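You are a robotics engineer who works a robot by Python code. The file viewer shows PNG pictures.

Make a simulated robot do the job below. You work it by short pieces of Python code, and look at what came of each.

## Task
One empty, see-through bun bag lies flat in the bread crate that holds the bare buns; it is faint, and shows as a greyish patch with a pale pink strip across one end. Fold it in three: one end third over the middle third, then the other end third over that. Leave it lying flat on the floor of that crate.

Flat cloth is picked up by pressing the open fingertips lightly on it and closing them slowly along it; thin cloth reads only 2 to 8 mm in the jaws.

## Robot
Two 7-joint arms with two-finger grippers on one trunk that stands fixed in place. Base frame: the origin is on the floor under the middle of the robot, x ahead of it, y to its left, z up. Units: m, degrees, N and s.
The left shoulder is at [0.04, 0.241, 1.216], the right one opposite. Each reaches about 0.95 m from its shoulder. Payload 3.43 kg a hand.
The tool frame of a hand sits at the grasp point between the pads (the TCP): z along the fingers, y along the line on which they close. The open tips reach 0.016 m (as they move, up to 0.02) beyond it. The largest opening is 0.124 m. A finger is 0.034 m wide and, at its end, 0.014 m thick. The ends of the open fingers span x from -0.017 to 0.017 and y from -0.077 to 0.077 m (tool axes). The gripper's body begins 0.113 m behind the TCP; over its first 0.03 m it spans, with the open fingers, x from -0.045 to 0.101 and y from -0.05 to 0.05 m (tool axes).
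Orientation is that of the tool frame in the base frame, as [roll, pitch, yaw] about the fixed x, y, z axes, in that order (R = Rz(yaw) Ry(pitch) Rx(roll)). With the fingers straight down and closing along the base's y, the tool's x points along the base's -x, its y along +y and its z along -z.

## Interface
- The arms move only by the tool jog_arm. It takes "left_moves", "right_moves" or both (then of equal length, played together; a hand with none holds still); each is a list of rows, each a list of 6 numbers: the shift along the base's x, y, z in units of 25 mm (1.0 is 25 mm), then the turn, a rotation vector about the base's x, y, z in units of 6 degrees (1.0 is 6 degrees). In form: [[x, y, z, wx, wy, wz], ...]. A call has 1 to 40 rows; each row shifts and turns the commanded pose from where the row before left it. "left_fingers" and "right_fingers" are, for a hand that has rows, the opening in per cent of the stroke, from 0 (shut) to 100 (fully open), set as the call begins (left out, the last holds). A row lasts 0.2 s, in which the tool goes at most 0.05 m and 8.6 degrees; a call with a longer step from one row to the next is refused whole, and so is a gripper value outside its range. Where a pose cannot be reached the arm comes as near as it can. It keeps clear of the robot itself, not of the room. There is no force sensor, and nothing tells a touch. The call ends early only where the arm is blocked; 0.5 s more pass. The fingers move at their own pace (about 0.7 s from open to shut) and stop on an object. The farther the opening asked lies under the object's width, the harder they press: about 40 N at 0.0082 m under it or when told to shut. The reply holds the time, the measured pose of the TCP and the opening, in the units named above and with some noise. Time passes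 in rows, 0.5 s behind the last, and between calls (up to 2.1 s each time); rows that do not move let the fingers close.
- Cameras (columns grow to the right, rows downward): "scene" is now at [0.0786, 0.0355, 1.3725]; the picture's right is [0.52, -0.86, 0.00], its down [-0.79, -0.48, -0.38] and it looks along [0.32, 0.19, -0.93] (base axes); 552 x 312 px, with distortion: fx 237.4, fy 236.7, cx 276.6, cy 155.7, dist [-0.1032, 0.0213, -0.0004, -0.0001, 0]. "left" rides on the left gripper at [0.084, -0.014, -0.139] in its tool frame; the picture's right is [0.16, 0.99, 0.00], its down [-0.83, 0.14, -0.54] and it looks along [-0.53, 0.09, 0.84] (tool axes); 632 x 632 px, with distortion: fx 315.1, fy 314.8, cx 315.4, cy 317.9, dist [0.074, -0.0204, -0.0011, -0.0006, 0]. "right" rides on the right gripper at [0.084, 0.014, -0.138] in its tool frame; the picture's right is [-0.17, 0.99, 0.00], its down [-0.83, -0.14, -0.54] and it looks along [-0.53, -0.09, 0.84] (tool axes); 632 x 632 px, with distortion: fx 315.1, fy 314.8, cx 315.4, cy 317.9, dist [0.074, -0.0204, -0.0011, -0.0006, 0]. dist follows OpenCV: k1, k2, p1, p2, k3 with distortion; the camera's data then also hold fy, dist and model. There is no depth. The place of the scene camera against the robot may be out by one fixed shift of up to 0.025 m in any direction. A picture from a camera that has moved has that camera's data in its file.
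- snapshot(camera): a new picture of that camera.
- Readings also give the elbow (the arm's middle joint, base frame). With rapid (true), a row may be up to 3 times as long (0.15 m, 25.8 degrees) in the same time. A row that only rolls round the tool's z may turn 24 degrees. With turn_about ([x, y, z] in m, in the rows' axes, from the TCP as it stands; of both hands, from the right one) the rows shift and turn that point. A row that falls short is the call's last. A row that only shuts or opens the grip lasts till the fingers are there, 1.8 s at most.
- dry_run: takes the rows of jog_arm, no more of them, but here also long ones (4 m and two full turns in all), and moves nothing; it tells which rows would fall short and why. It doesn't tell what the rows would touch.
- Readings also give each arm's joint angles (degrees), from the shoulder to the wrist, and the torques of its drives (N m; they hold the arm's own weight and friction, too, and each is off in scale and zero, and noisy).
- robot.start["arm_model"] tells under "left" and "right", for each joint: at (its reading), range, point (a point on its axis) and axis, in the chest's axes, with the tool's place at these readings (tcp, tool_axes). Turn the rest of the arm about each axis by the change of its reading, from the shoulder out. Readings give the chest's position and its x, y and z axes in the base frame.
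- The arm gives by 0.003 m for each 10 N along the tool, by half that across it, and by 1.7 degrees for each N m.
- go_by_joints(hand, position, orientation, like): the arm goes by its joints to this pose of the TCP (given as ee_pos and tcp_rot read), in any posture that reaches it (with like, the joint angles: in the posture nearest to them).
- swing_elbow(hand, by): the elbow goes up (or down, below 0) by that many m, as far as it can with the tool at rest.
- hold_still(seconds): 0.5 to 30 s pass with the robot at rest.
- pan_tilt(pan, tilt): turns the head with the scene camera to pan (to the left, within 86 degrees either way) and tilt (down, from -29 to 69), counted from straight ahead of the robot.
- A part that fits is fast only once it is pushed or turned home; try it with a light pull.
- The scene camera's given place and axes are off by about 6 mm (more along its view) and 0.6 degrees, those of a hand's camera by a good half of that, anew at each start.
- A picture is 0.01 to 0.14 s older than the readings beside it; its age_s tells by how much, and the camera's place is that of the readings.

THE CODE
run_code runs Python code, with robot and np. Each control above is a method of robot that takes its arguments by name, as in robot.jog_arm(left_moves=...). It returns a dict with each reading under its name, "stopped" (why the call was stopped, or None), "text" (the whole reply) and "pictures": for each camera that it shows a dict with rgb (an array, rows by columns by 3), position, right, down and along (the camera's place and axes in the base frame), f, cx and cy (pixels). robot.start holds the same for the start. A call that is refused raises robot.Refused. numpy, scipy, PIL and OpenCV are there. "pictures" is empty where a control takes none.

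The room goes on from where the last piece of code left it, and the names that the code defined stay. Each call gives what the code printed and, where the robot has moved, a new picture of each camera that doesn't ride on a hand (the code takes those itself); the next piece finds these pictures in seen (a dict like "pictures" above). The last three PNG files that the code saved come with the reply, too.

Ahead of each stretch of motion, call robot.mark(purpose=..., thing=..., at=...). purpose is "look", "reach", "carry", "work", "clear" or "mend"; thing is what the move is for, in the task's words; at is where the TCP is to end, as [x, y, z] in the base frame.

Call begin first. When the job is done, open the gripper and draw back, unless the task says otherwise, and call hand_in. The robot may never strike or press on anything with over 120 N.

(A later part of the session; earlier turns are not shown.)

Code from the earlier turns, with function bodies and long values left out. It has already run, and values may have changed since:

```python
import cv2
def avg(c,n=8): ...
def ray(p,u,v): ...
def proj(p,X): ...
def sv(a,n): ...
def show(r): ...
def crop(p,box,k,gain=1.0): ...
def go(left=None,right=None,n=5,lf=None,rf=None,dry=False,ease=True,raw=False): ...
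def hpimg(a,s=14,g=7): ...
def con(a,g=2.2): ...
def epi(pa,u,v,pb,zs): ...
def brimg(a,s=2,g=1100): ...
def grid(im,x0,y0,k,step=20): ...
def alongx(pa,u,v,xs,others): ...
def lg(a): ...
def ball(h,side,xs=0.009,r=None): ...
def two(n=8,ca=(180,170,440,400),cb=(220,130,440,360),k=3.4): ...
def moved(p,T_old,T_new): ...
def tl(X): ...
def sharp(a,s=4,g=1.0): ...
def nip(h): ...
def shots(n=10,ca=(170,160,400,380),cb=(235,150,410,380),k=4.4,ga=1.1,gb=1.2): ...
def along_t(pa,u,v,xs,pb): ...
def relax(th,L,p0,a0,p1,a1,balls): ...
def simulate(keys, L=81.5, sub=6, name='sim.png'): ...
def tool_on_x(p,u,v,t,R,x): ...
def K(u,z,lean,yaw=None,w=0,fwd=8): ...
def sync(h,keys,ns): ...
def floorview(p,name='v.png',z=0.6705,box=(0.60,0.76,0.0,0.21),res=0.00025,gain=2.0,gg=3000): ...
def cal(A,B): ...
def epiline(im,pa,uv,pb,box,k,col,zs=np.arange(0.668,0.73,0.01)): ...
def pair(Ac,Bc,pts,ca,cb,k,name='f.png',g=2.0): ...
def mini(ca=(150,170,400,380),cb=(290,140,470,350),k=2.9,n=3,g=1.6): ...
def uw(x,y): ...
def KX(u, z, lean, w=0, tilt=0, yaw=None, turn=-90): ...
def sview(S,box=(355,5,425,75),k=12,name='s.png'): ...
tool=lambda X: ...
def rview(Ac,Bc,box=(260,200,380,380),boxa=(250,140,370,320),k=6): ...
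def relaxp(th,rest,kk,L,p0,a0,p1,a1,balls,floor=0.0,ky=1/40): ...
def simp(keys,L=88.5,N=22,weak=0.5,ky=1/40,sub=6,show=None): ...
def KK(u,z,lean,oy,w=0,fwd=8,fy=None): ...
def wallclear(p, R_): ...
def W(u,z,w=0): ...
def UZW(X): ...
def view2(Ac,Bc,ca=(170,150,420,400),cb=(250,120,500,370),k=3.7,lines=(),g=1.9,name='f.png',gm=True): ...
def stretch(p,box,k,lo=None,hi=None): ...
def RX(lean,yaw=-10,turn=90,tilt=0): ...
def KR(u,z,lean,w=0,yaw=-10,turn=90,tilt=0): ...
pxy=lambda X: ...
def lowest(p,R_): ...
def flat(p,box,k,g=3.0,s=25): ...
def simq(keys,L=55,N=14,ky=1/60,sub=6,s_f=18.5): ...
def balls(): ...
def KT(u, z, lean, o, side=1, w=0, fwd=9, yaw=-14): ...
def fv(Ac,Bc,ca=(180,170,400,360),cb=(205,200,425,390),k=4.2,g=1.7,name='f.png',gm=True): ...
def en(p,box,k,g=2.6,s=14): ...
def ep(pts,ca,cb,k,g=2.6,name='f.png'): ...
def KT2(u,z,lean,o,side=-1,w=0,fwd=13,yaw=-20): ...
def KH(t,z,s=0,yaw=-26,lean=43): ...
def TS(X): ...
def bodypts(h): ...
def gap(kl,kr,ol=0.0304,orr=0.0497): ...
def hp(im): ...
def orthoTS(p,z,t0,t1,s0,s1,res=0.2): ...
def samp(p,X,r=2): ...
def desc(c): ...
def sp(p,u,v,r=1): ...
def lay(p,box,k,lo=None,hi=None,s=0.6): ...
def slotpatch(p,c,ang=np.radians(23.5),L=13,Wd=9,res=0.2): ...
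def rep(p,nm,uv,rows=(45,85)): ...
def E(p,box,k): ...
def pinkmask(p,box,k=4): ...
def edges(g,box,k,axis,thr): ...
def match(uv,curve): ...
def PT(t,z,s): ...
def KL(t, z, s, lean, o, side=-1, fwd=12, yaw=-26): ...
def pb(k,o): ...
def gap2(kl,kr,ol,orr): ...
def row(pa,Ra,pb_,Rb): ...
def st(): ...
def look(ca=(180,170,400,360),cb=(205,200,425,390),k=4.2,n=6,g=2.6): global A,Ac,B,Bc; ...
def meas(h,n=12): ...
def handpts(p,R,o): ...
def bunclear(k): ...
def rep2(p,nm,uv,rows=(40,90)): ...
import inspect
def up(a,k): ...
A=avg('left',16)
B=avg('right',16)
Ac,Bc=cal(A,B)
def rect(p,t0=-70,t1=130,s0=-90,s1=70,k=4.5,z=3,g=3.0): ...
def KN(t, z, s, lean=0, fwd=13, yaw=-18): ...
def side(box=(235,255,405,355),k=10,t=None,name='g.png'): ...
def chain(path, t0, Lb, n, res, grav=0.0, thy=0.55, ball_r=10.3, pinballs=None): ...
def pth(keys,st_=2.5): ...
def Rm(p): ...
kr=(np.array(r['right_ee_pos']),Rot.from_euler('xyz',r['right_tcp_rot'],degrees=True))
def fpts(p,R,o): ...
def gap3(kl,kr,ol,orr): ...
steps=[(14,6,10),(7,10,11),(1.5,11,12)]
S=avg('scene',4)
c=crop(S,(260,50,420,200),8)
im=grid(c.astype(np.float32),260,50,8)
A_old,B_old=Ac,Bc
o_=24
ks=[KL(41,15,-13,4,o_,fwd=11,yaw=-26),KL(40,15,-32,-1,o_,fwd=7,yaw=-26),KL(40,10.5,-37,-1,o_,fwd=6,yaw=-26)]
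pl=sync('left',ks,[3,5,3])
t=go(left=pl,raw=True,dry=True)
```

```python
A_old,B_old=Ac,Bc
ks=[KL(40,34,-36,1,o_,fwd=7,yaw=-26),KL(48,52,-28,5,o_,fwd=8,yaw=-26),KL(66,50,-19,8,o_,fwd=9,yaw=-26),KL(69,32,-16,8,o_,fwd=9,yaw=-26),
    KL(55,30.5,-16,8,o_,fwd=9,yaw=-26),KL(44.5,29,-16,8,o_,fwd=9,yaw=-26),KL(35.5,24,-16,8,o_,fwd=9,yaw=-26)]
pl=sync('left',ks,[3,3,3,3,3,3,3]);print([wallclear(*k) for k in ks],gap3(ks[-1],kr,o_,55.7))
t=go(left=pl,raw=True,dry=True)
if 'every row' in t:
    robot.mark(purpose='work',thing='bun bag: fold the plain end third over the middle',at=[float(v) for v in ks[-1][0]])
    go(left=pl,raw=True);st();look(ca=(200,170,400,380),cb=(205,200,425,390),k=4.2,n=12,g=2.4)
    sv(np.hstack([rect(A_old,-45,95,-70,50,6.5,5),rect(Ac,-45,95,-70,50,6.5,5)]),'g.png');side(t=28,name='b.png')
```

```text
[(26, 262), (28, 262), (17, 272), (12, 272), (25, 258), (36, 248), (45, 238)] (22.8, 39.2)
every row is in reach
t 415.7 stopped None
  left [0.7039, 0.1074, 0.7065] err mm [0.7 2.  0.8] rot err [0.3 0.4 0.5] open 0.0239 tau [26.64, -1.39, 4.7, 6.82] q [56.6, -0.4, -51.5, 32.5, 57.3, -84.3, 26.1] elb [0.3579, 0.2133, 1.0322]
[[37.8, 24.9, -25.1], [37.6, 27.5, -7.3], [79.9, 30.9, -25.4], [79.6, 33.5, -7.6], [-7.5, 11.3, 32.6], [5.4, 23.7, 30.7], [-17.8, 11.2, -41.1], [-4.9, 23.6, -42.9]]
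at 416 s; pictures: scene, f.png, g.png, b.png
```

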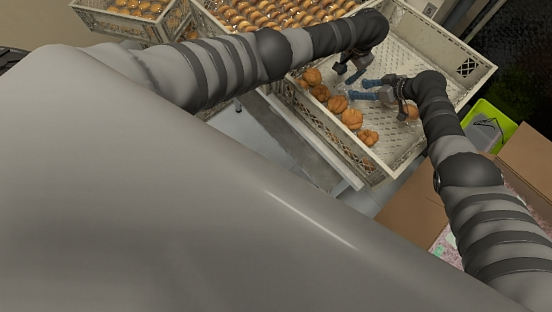

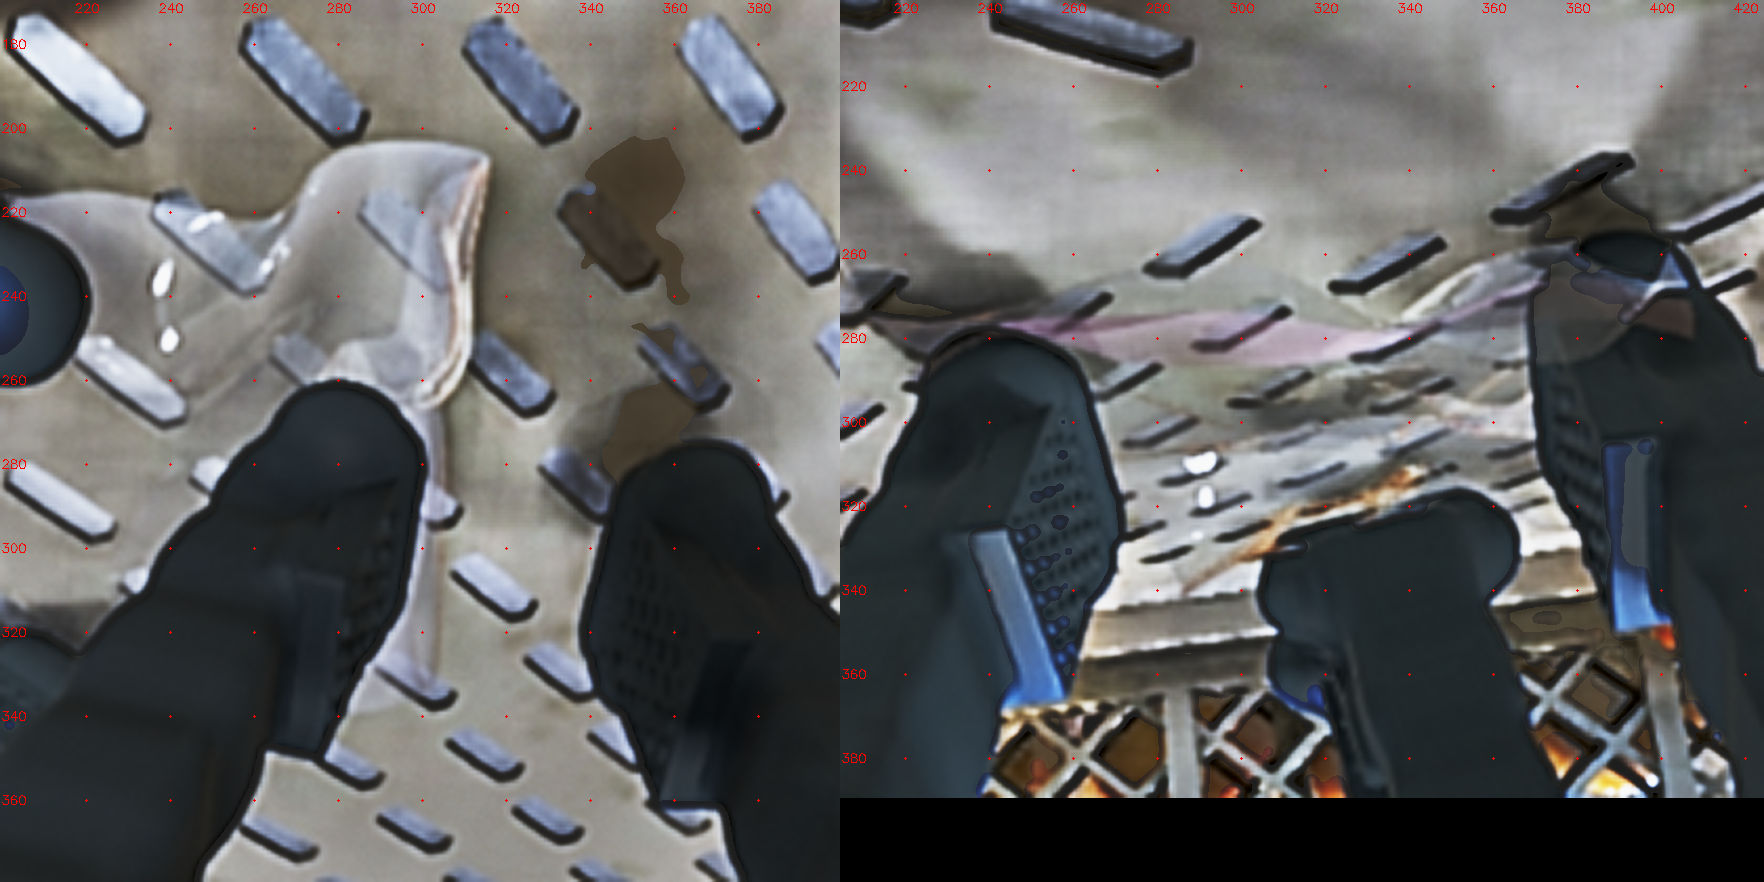

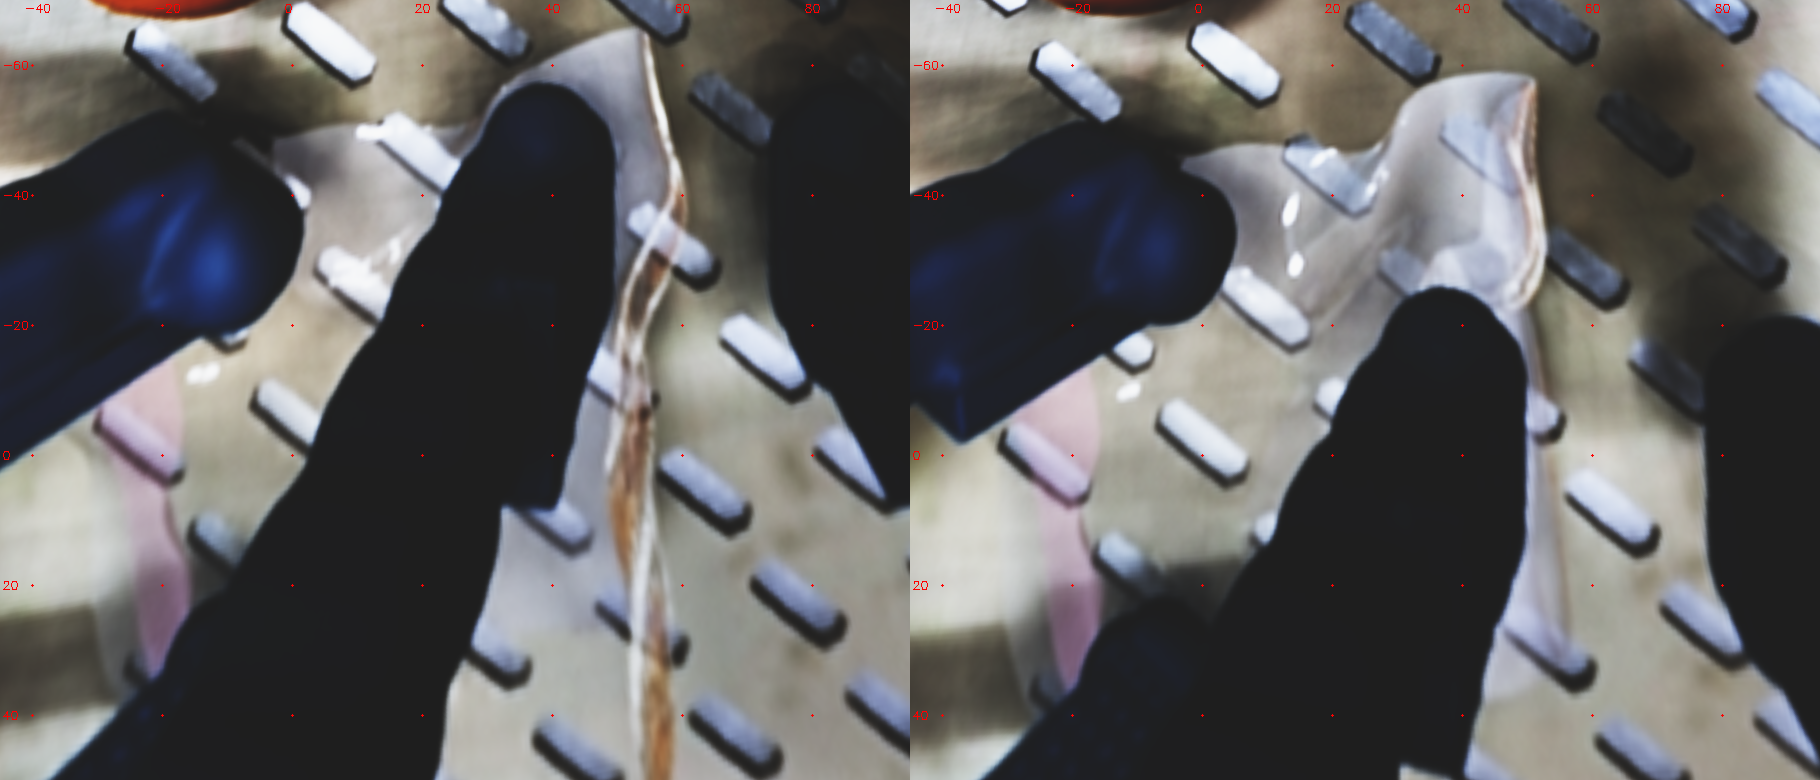

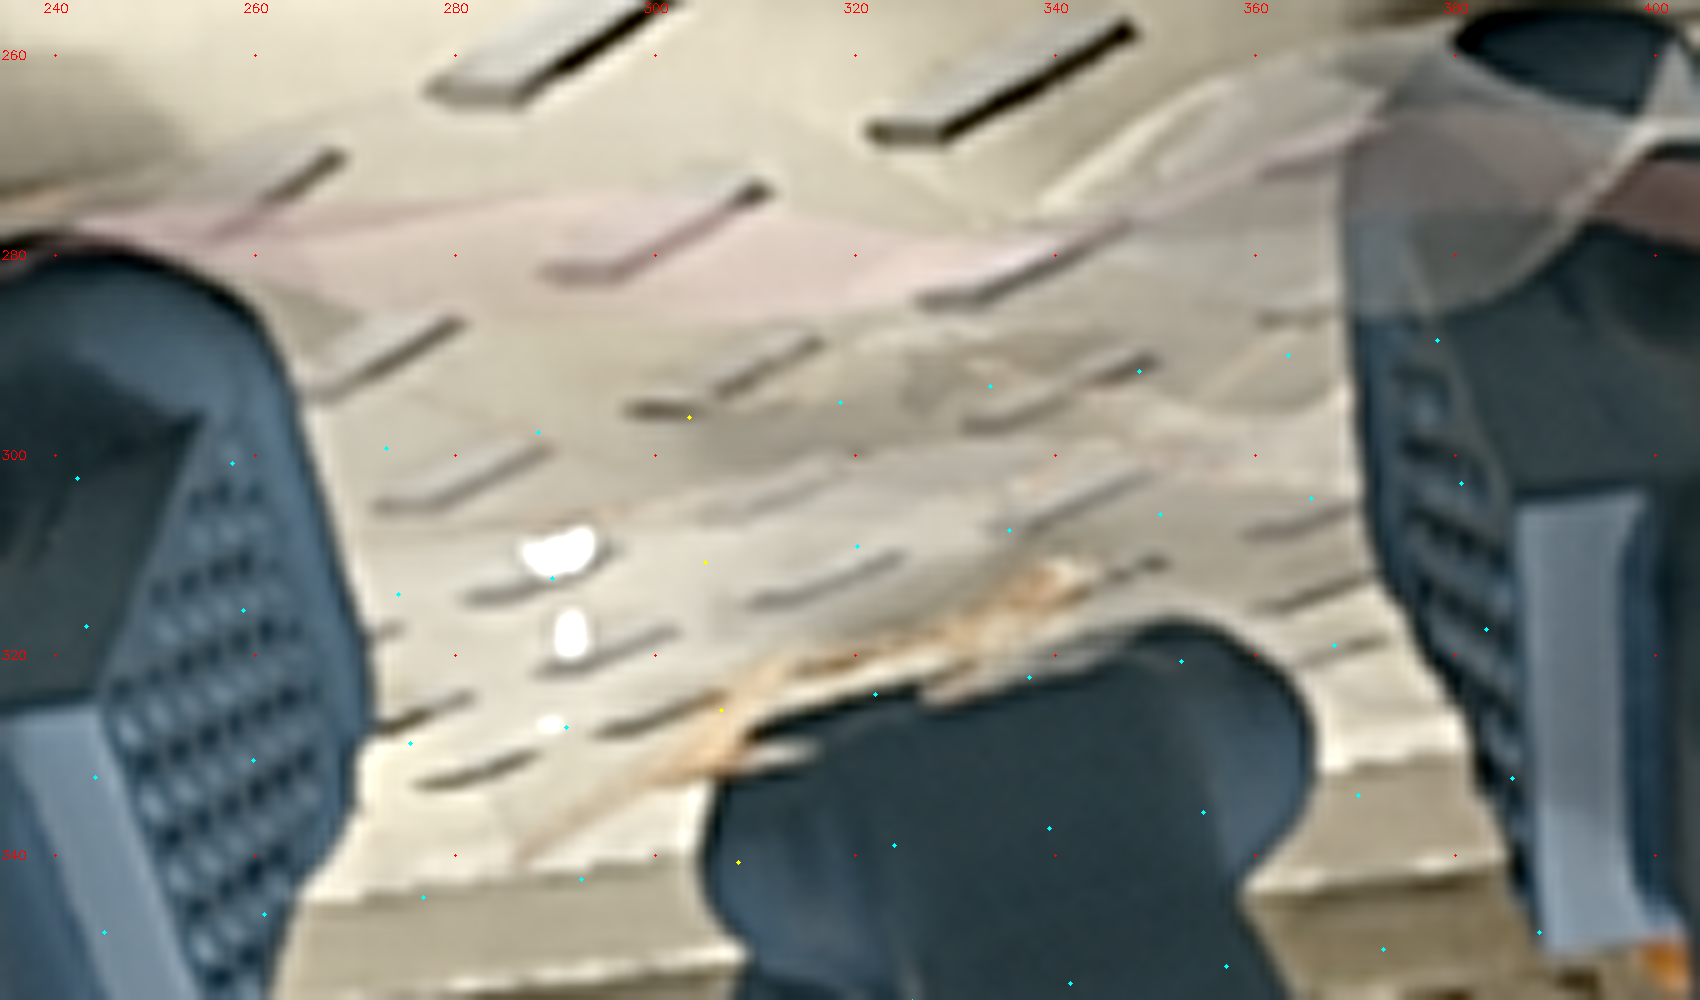

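```python
A_old,B_old=Ac,Bc
ks=[KL(31,16,-15,8,o_,fwd=9,yaw=-26),KL(30,9,-15,8,o_,fwd=9,yaw=-26),KL(31,22,-15,8,o_,fwd=9,yaw=-26),KL(44,46,-22,8,o_,fwd=8,yaw=-26),KL(66,46,-36,9,o_,fwd=7,yaw=-26)]
pl=sync('left',ks,[3,3,3,3,3]);print([wallclear(*k) for k in ks],gap3(ks[1],kr,o_,55.7))
t=go(left=pl,raw=True,dry=True)
if 'every row' in t:
    robot.mark(purpose='work',thing='bun bag: press the plain third down',at=[float(v) for v in ks[-1][0]])
    go(left=pl,raw=True);st();look(ca=(130,180,330,380),cb=(205,200,425,390),k=4.2,n=12,g=2.4)
    sv(np.hstack([rect(A_old,-45,95,-70,50,6.5,5),rect(Ac,-45,95,-70,50,6.5,5)]),'g.png');side(t=45,name='b.png')
```

```text
[(50, 233), (51, 232), (50, 234), (37, 250), (19, 270)] (15.3, 31.8)
every row is in reach
t 419.8 stopped None
  left [0.6976, 0.1432, 0.7303] err mm [-1.2  2.   2.6] rot err [0.1 0.3 0.1] open 0.0239 tau [26.64, 0.29, 5.96, 7.54] q [55.5, 5.5, -51.0, 42.5, 61.4, -93.4, 29.9] elb [0.3526, 0.2511, 1.0237]
[[67.4, 48.6, -46.9], [67.1, 50.7, -29.0], [109.4, 55.2, -47.0], [109.1, 57.3, -29.0], [-7.6, 11.3, 32.6], [5.3, 23.7, 30.8], [-17.9, 11.2, -41.0], [-5.0, 23.6, -42.8]]
at 420 s; pictures: scene, f.png, g.png, b.png
```

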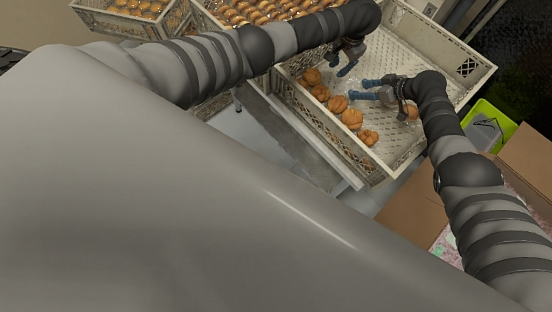

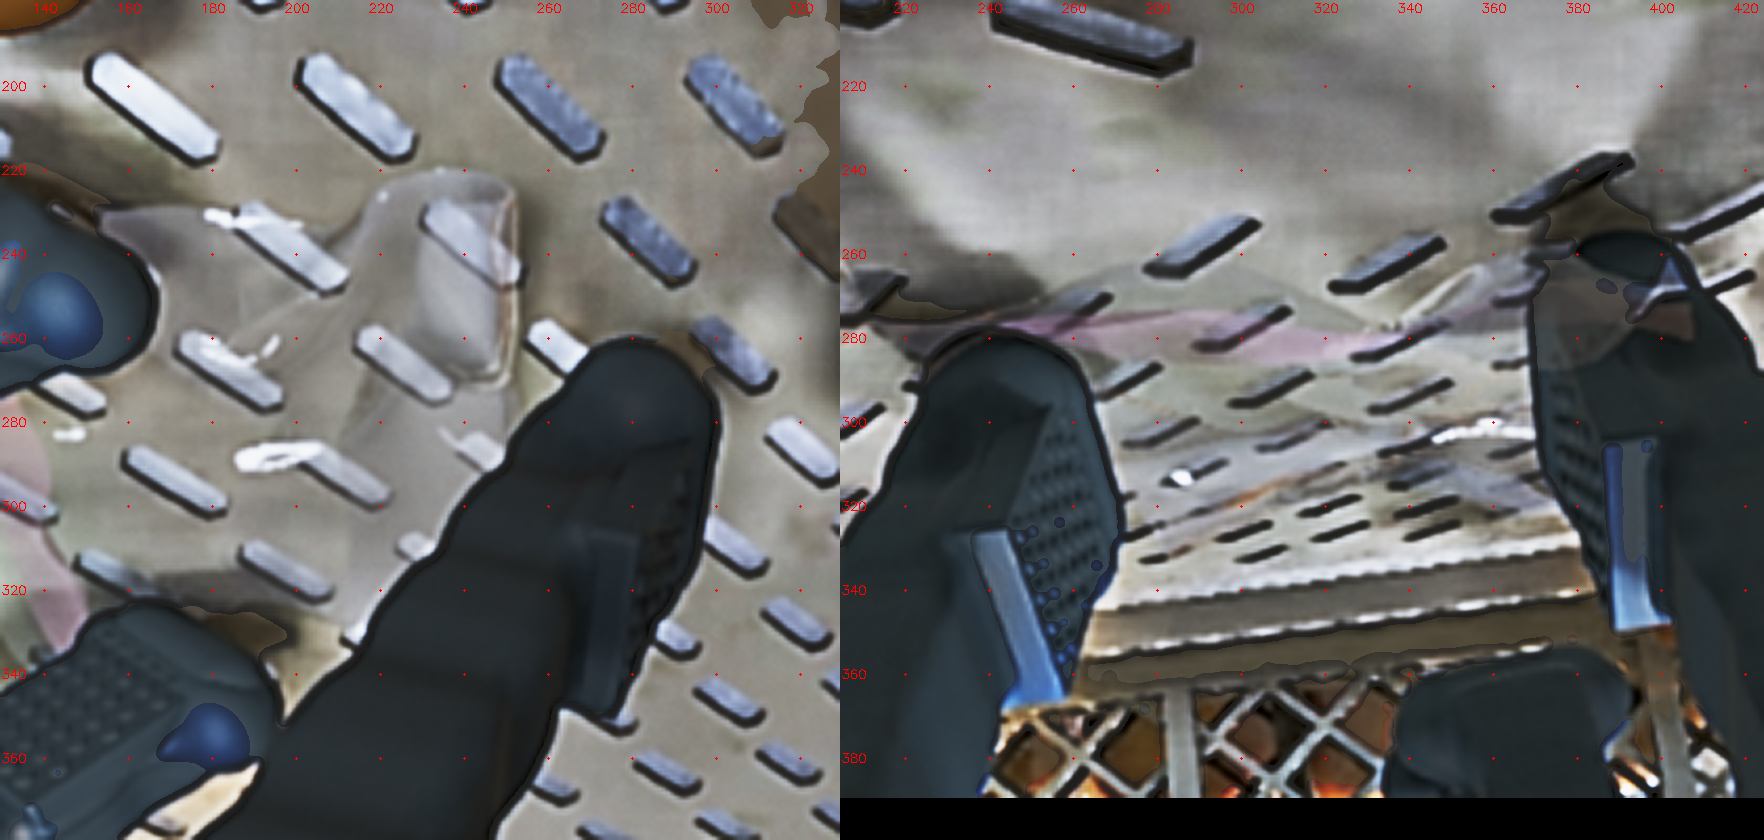

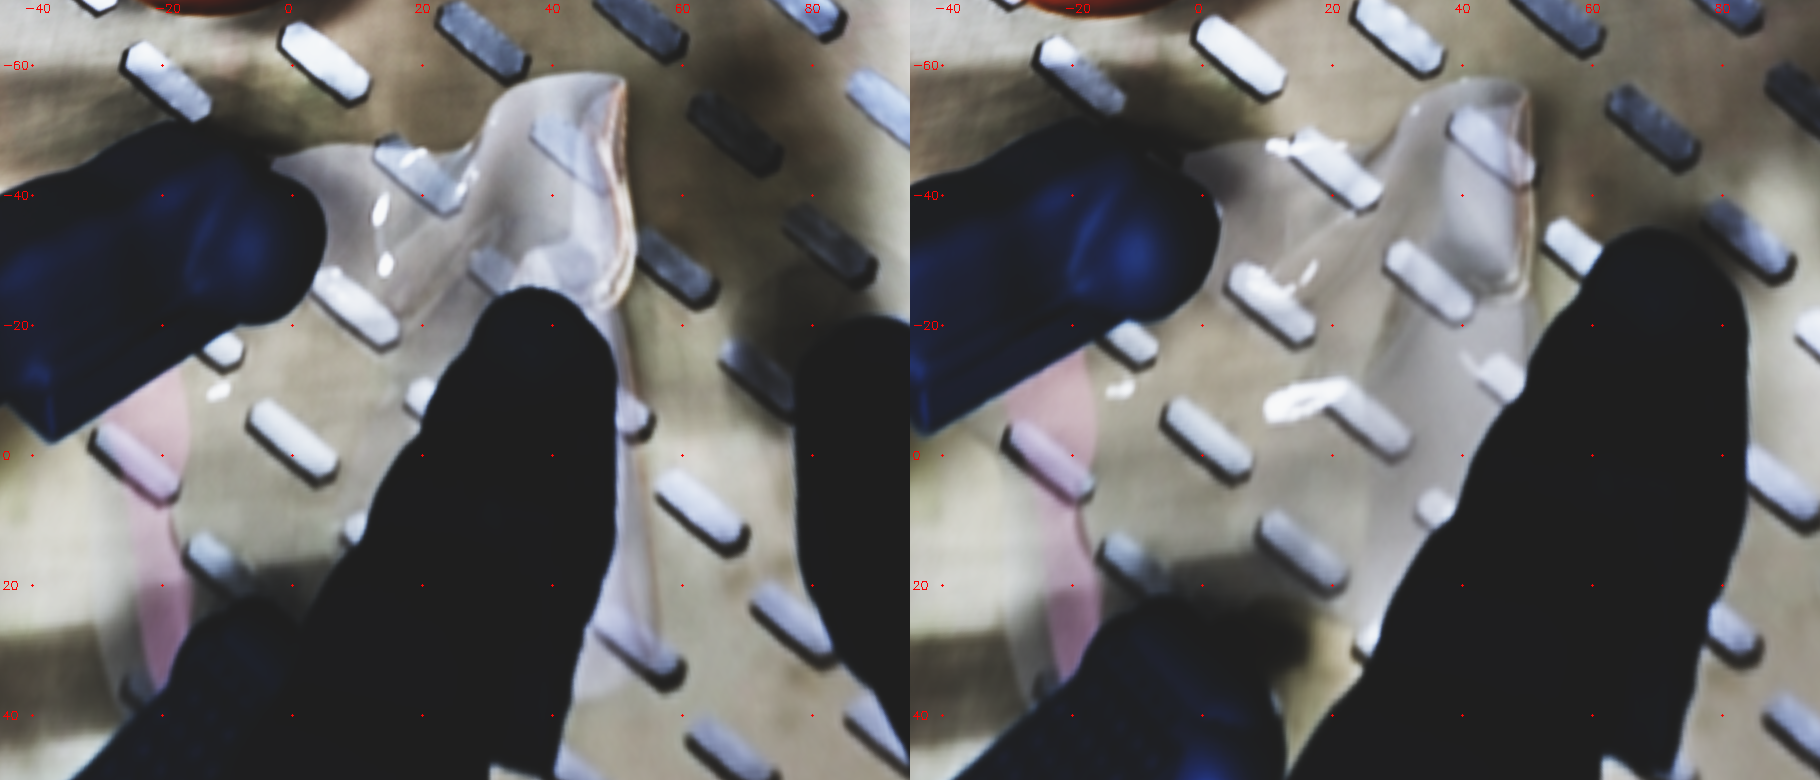

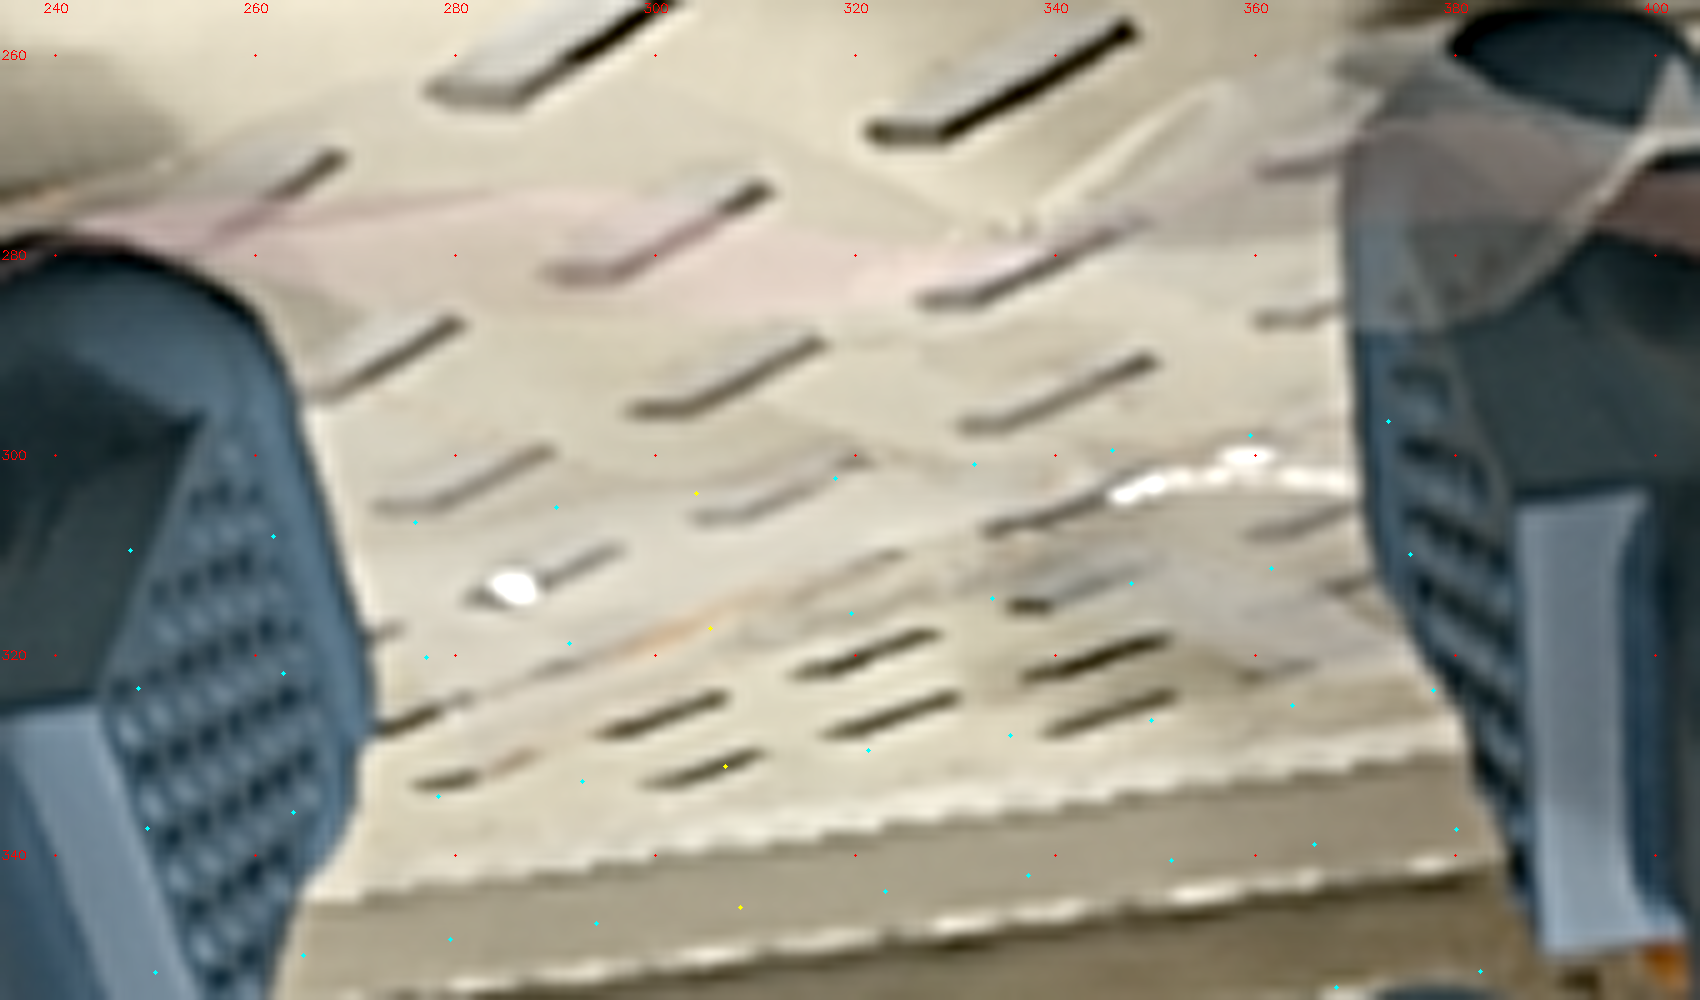

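```python
import inspect
st()
look()
```

```text
[[67.4, 48.6, -46.9], [67.1, 50.7, -29.0], [109.4, 55.2, -47.0], [109.1, 57.3, -29.0], [-7.6, 11.3, 32.6], [5.3, 23.7, 30.8], [-17.9, 11.2, -41.0], [-5.0, 23.6, -42.8]]
at 420 s; pictures: f.png
```

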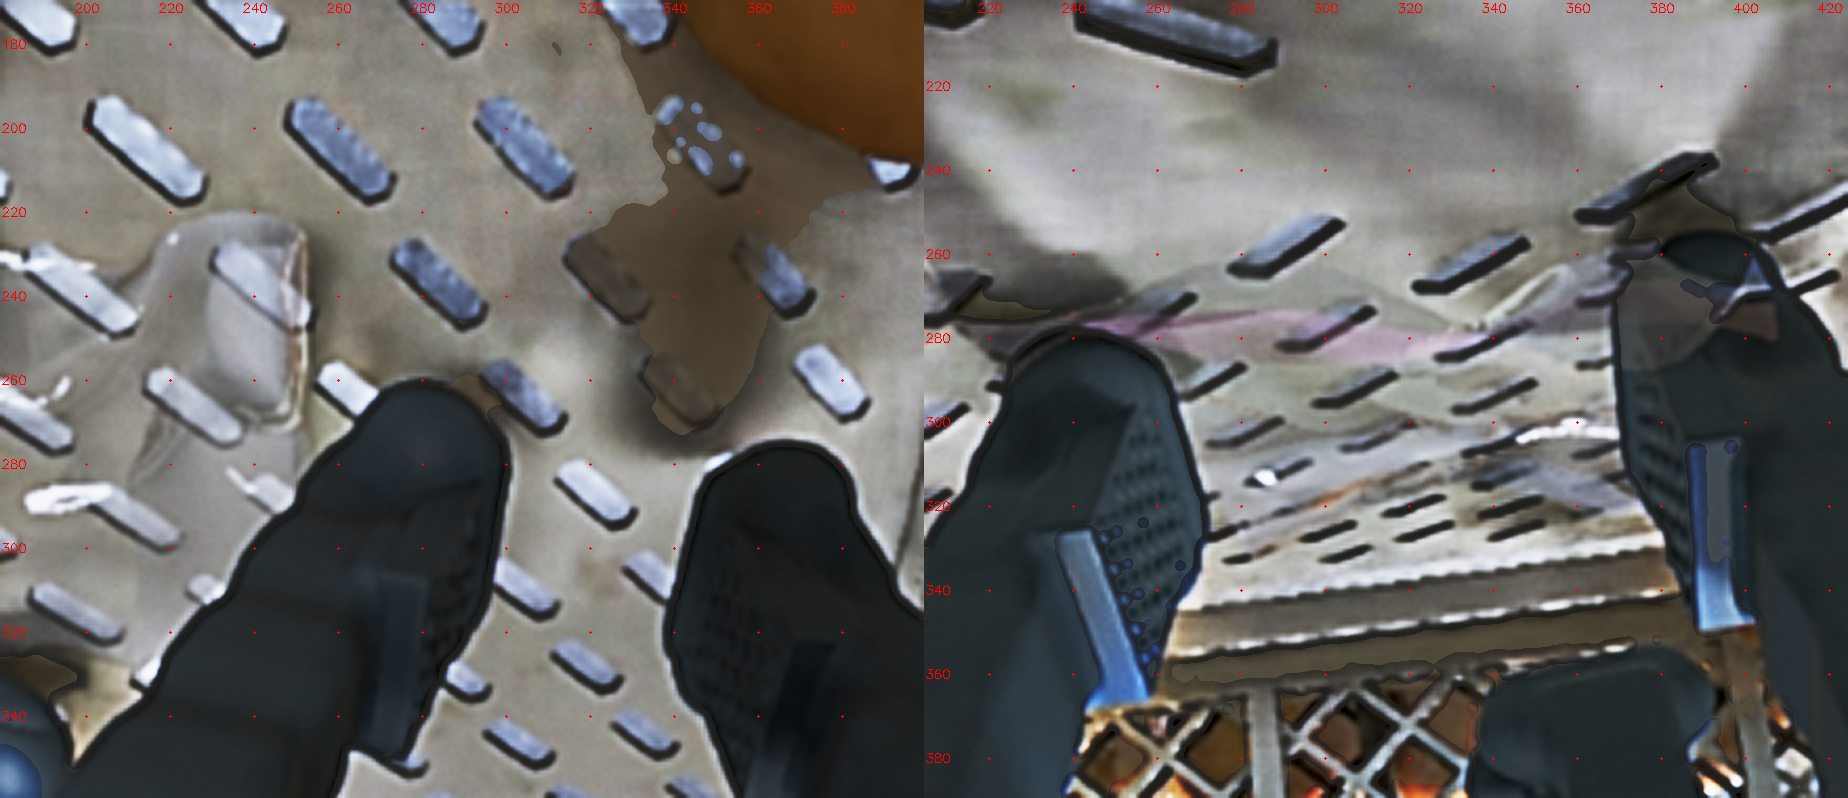

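```python
sv(rect(Ac,-60,110,-90,60,6,3),'h.png');side(t=45,name='g.png')
sv(np.hstack([A['rgb'],B['rgb']]).astype(np.uint8),'i.png')
```

```text
at 420 s; pictures: h.png, g.png, i.png
```

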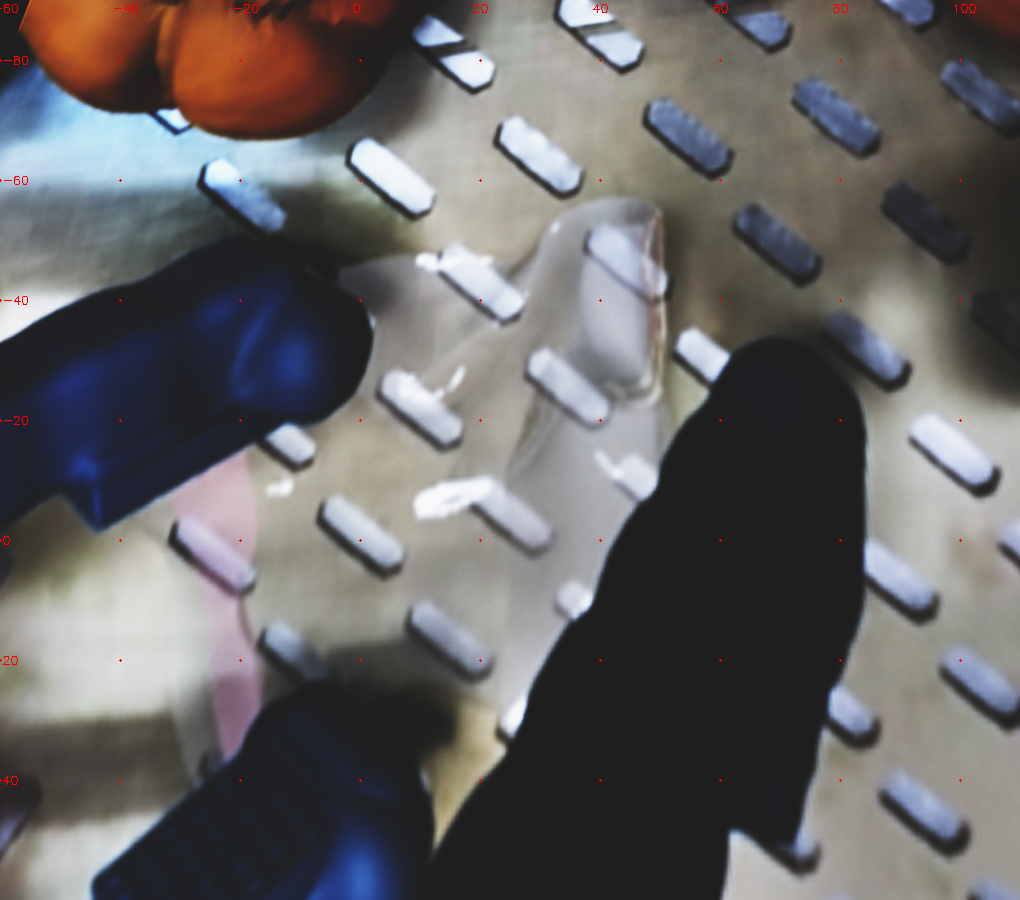

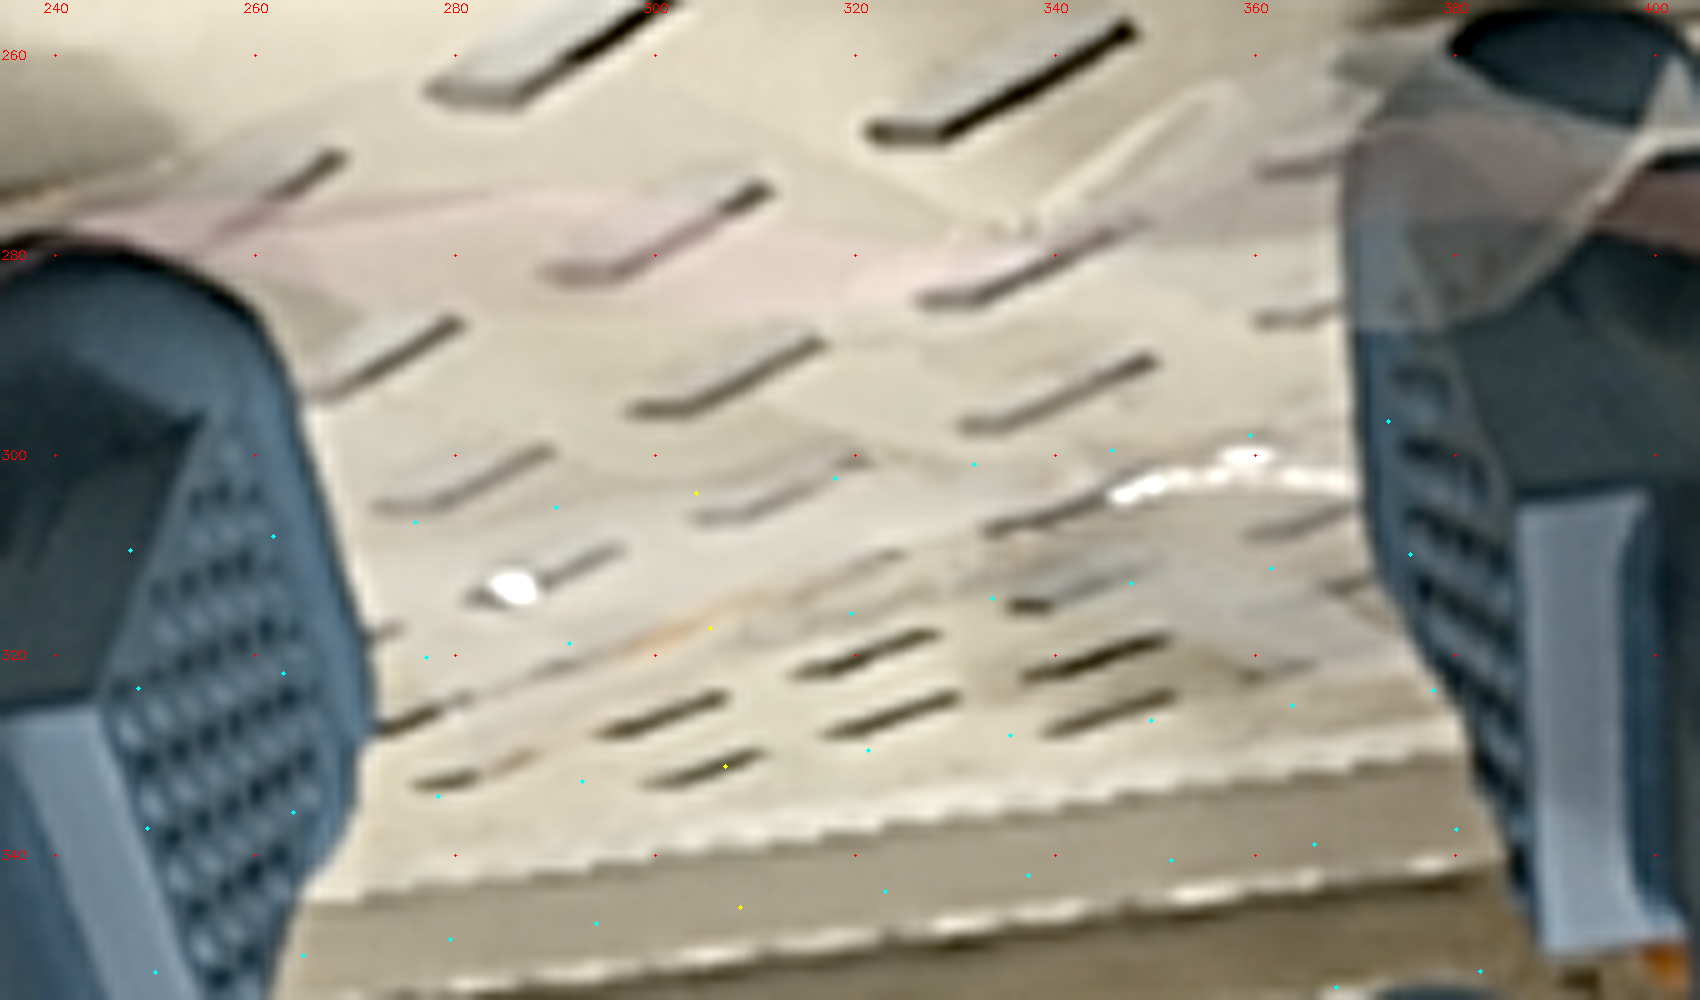

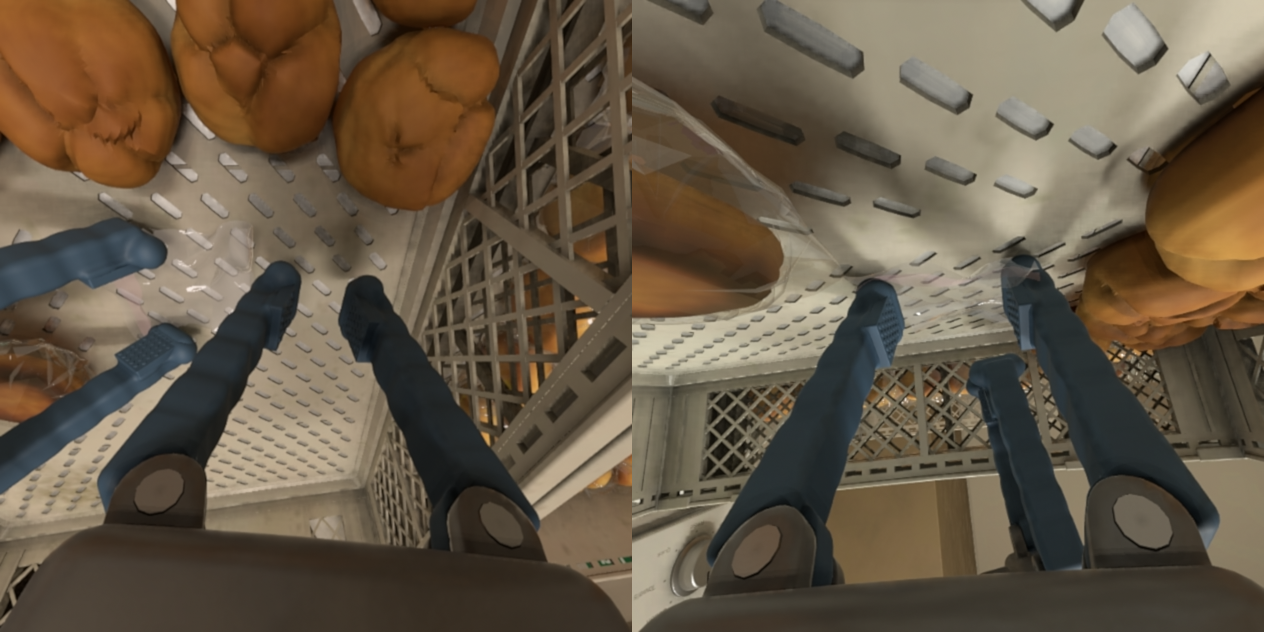

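```python
ks=[KL(59,26,-40,7,24,fwd=5),KL(45,23,-40,5,24,fwd=5),KL(35,15,-40,3,24,fwd=5),KL(33,7.5,-40,3,24,fwd=5)]
for k in ks: print(pb(k,24),gap3(k,kr,24,55.7),wallclear(*k))
go(left=sync('left',ks,[3,3,3,3]),raw=True,dry=True)
```

```text
[[59.1, 26.0, -49.0], [58.9, 27.6, -31.0], [101.3, 31.2, -48.9], [101.1, 32.7, -31.0]] (45.4, 66.4) (19, 266)
[[45.1, 23.0, -48.9], [44.9, 24.6, -31.0], [87.5, 26.7, -49.0], [87.3, 28.3, -31.0]] (31.4, 56.5) (29, 257)
[[35.1, 15.0, -49.0], [34.9, 16.6, -31.0], [77.6, 17.2, -49.0], [77.5, 18.8, -31.0]] (21.0, 50.4) (35, 252)
[[33.0, 7.5, -48.9], [33.0, 9.1, -31.0], [75.6, 9.7, -49.0], [75.5, 11.3, -31.0]] (18.7, 48.4) (37, 250)
every row is in reach
at 420 s; pictures: scene
```

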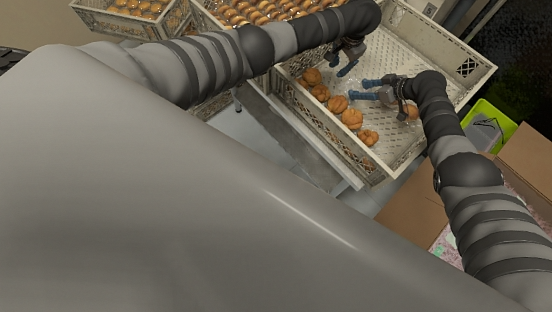

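```python
robot.mark(purpose="work",thing="bun bag, plain end third",at=ks[2][0].round(3).tolist())
go(left=sync('left',ks[:3],[3,3,3]),raw=True);st();look()
sv(rect(Ac,-60,110,-90,60,6,3),'h.png');side(t=40,name='g.png')
```

```text
t 422.3 stopped None
  left [0.6814, 0.1188, 0.6965] err mm [-1.   2.8  2.1] rot err [0.4 0.4 0.1] open 0.0239 tau [25.71, -0.14, 4.96, 7.14] q [55.8, 1.1, -49.2, 32.6, 63.1, -88.7, 24.3] elb [0.3563, 0.2245, 1.0275]
[[37.2, 17.2, -51.1], [37.1, 18.6, -33.2], [79.6, 19.5, -51.2], [79.5, 20.9, -33.3], [-7.5, 11.3, 32.5], [5.4, 23.7, 30.6], [-18.0, 11.2, -41.2], [-5.0, 23.6, -43.0]]
at 422 s; pictures: scene, f.png, h.png, g.png
```

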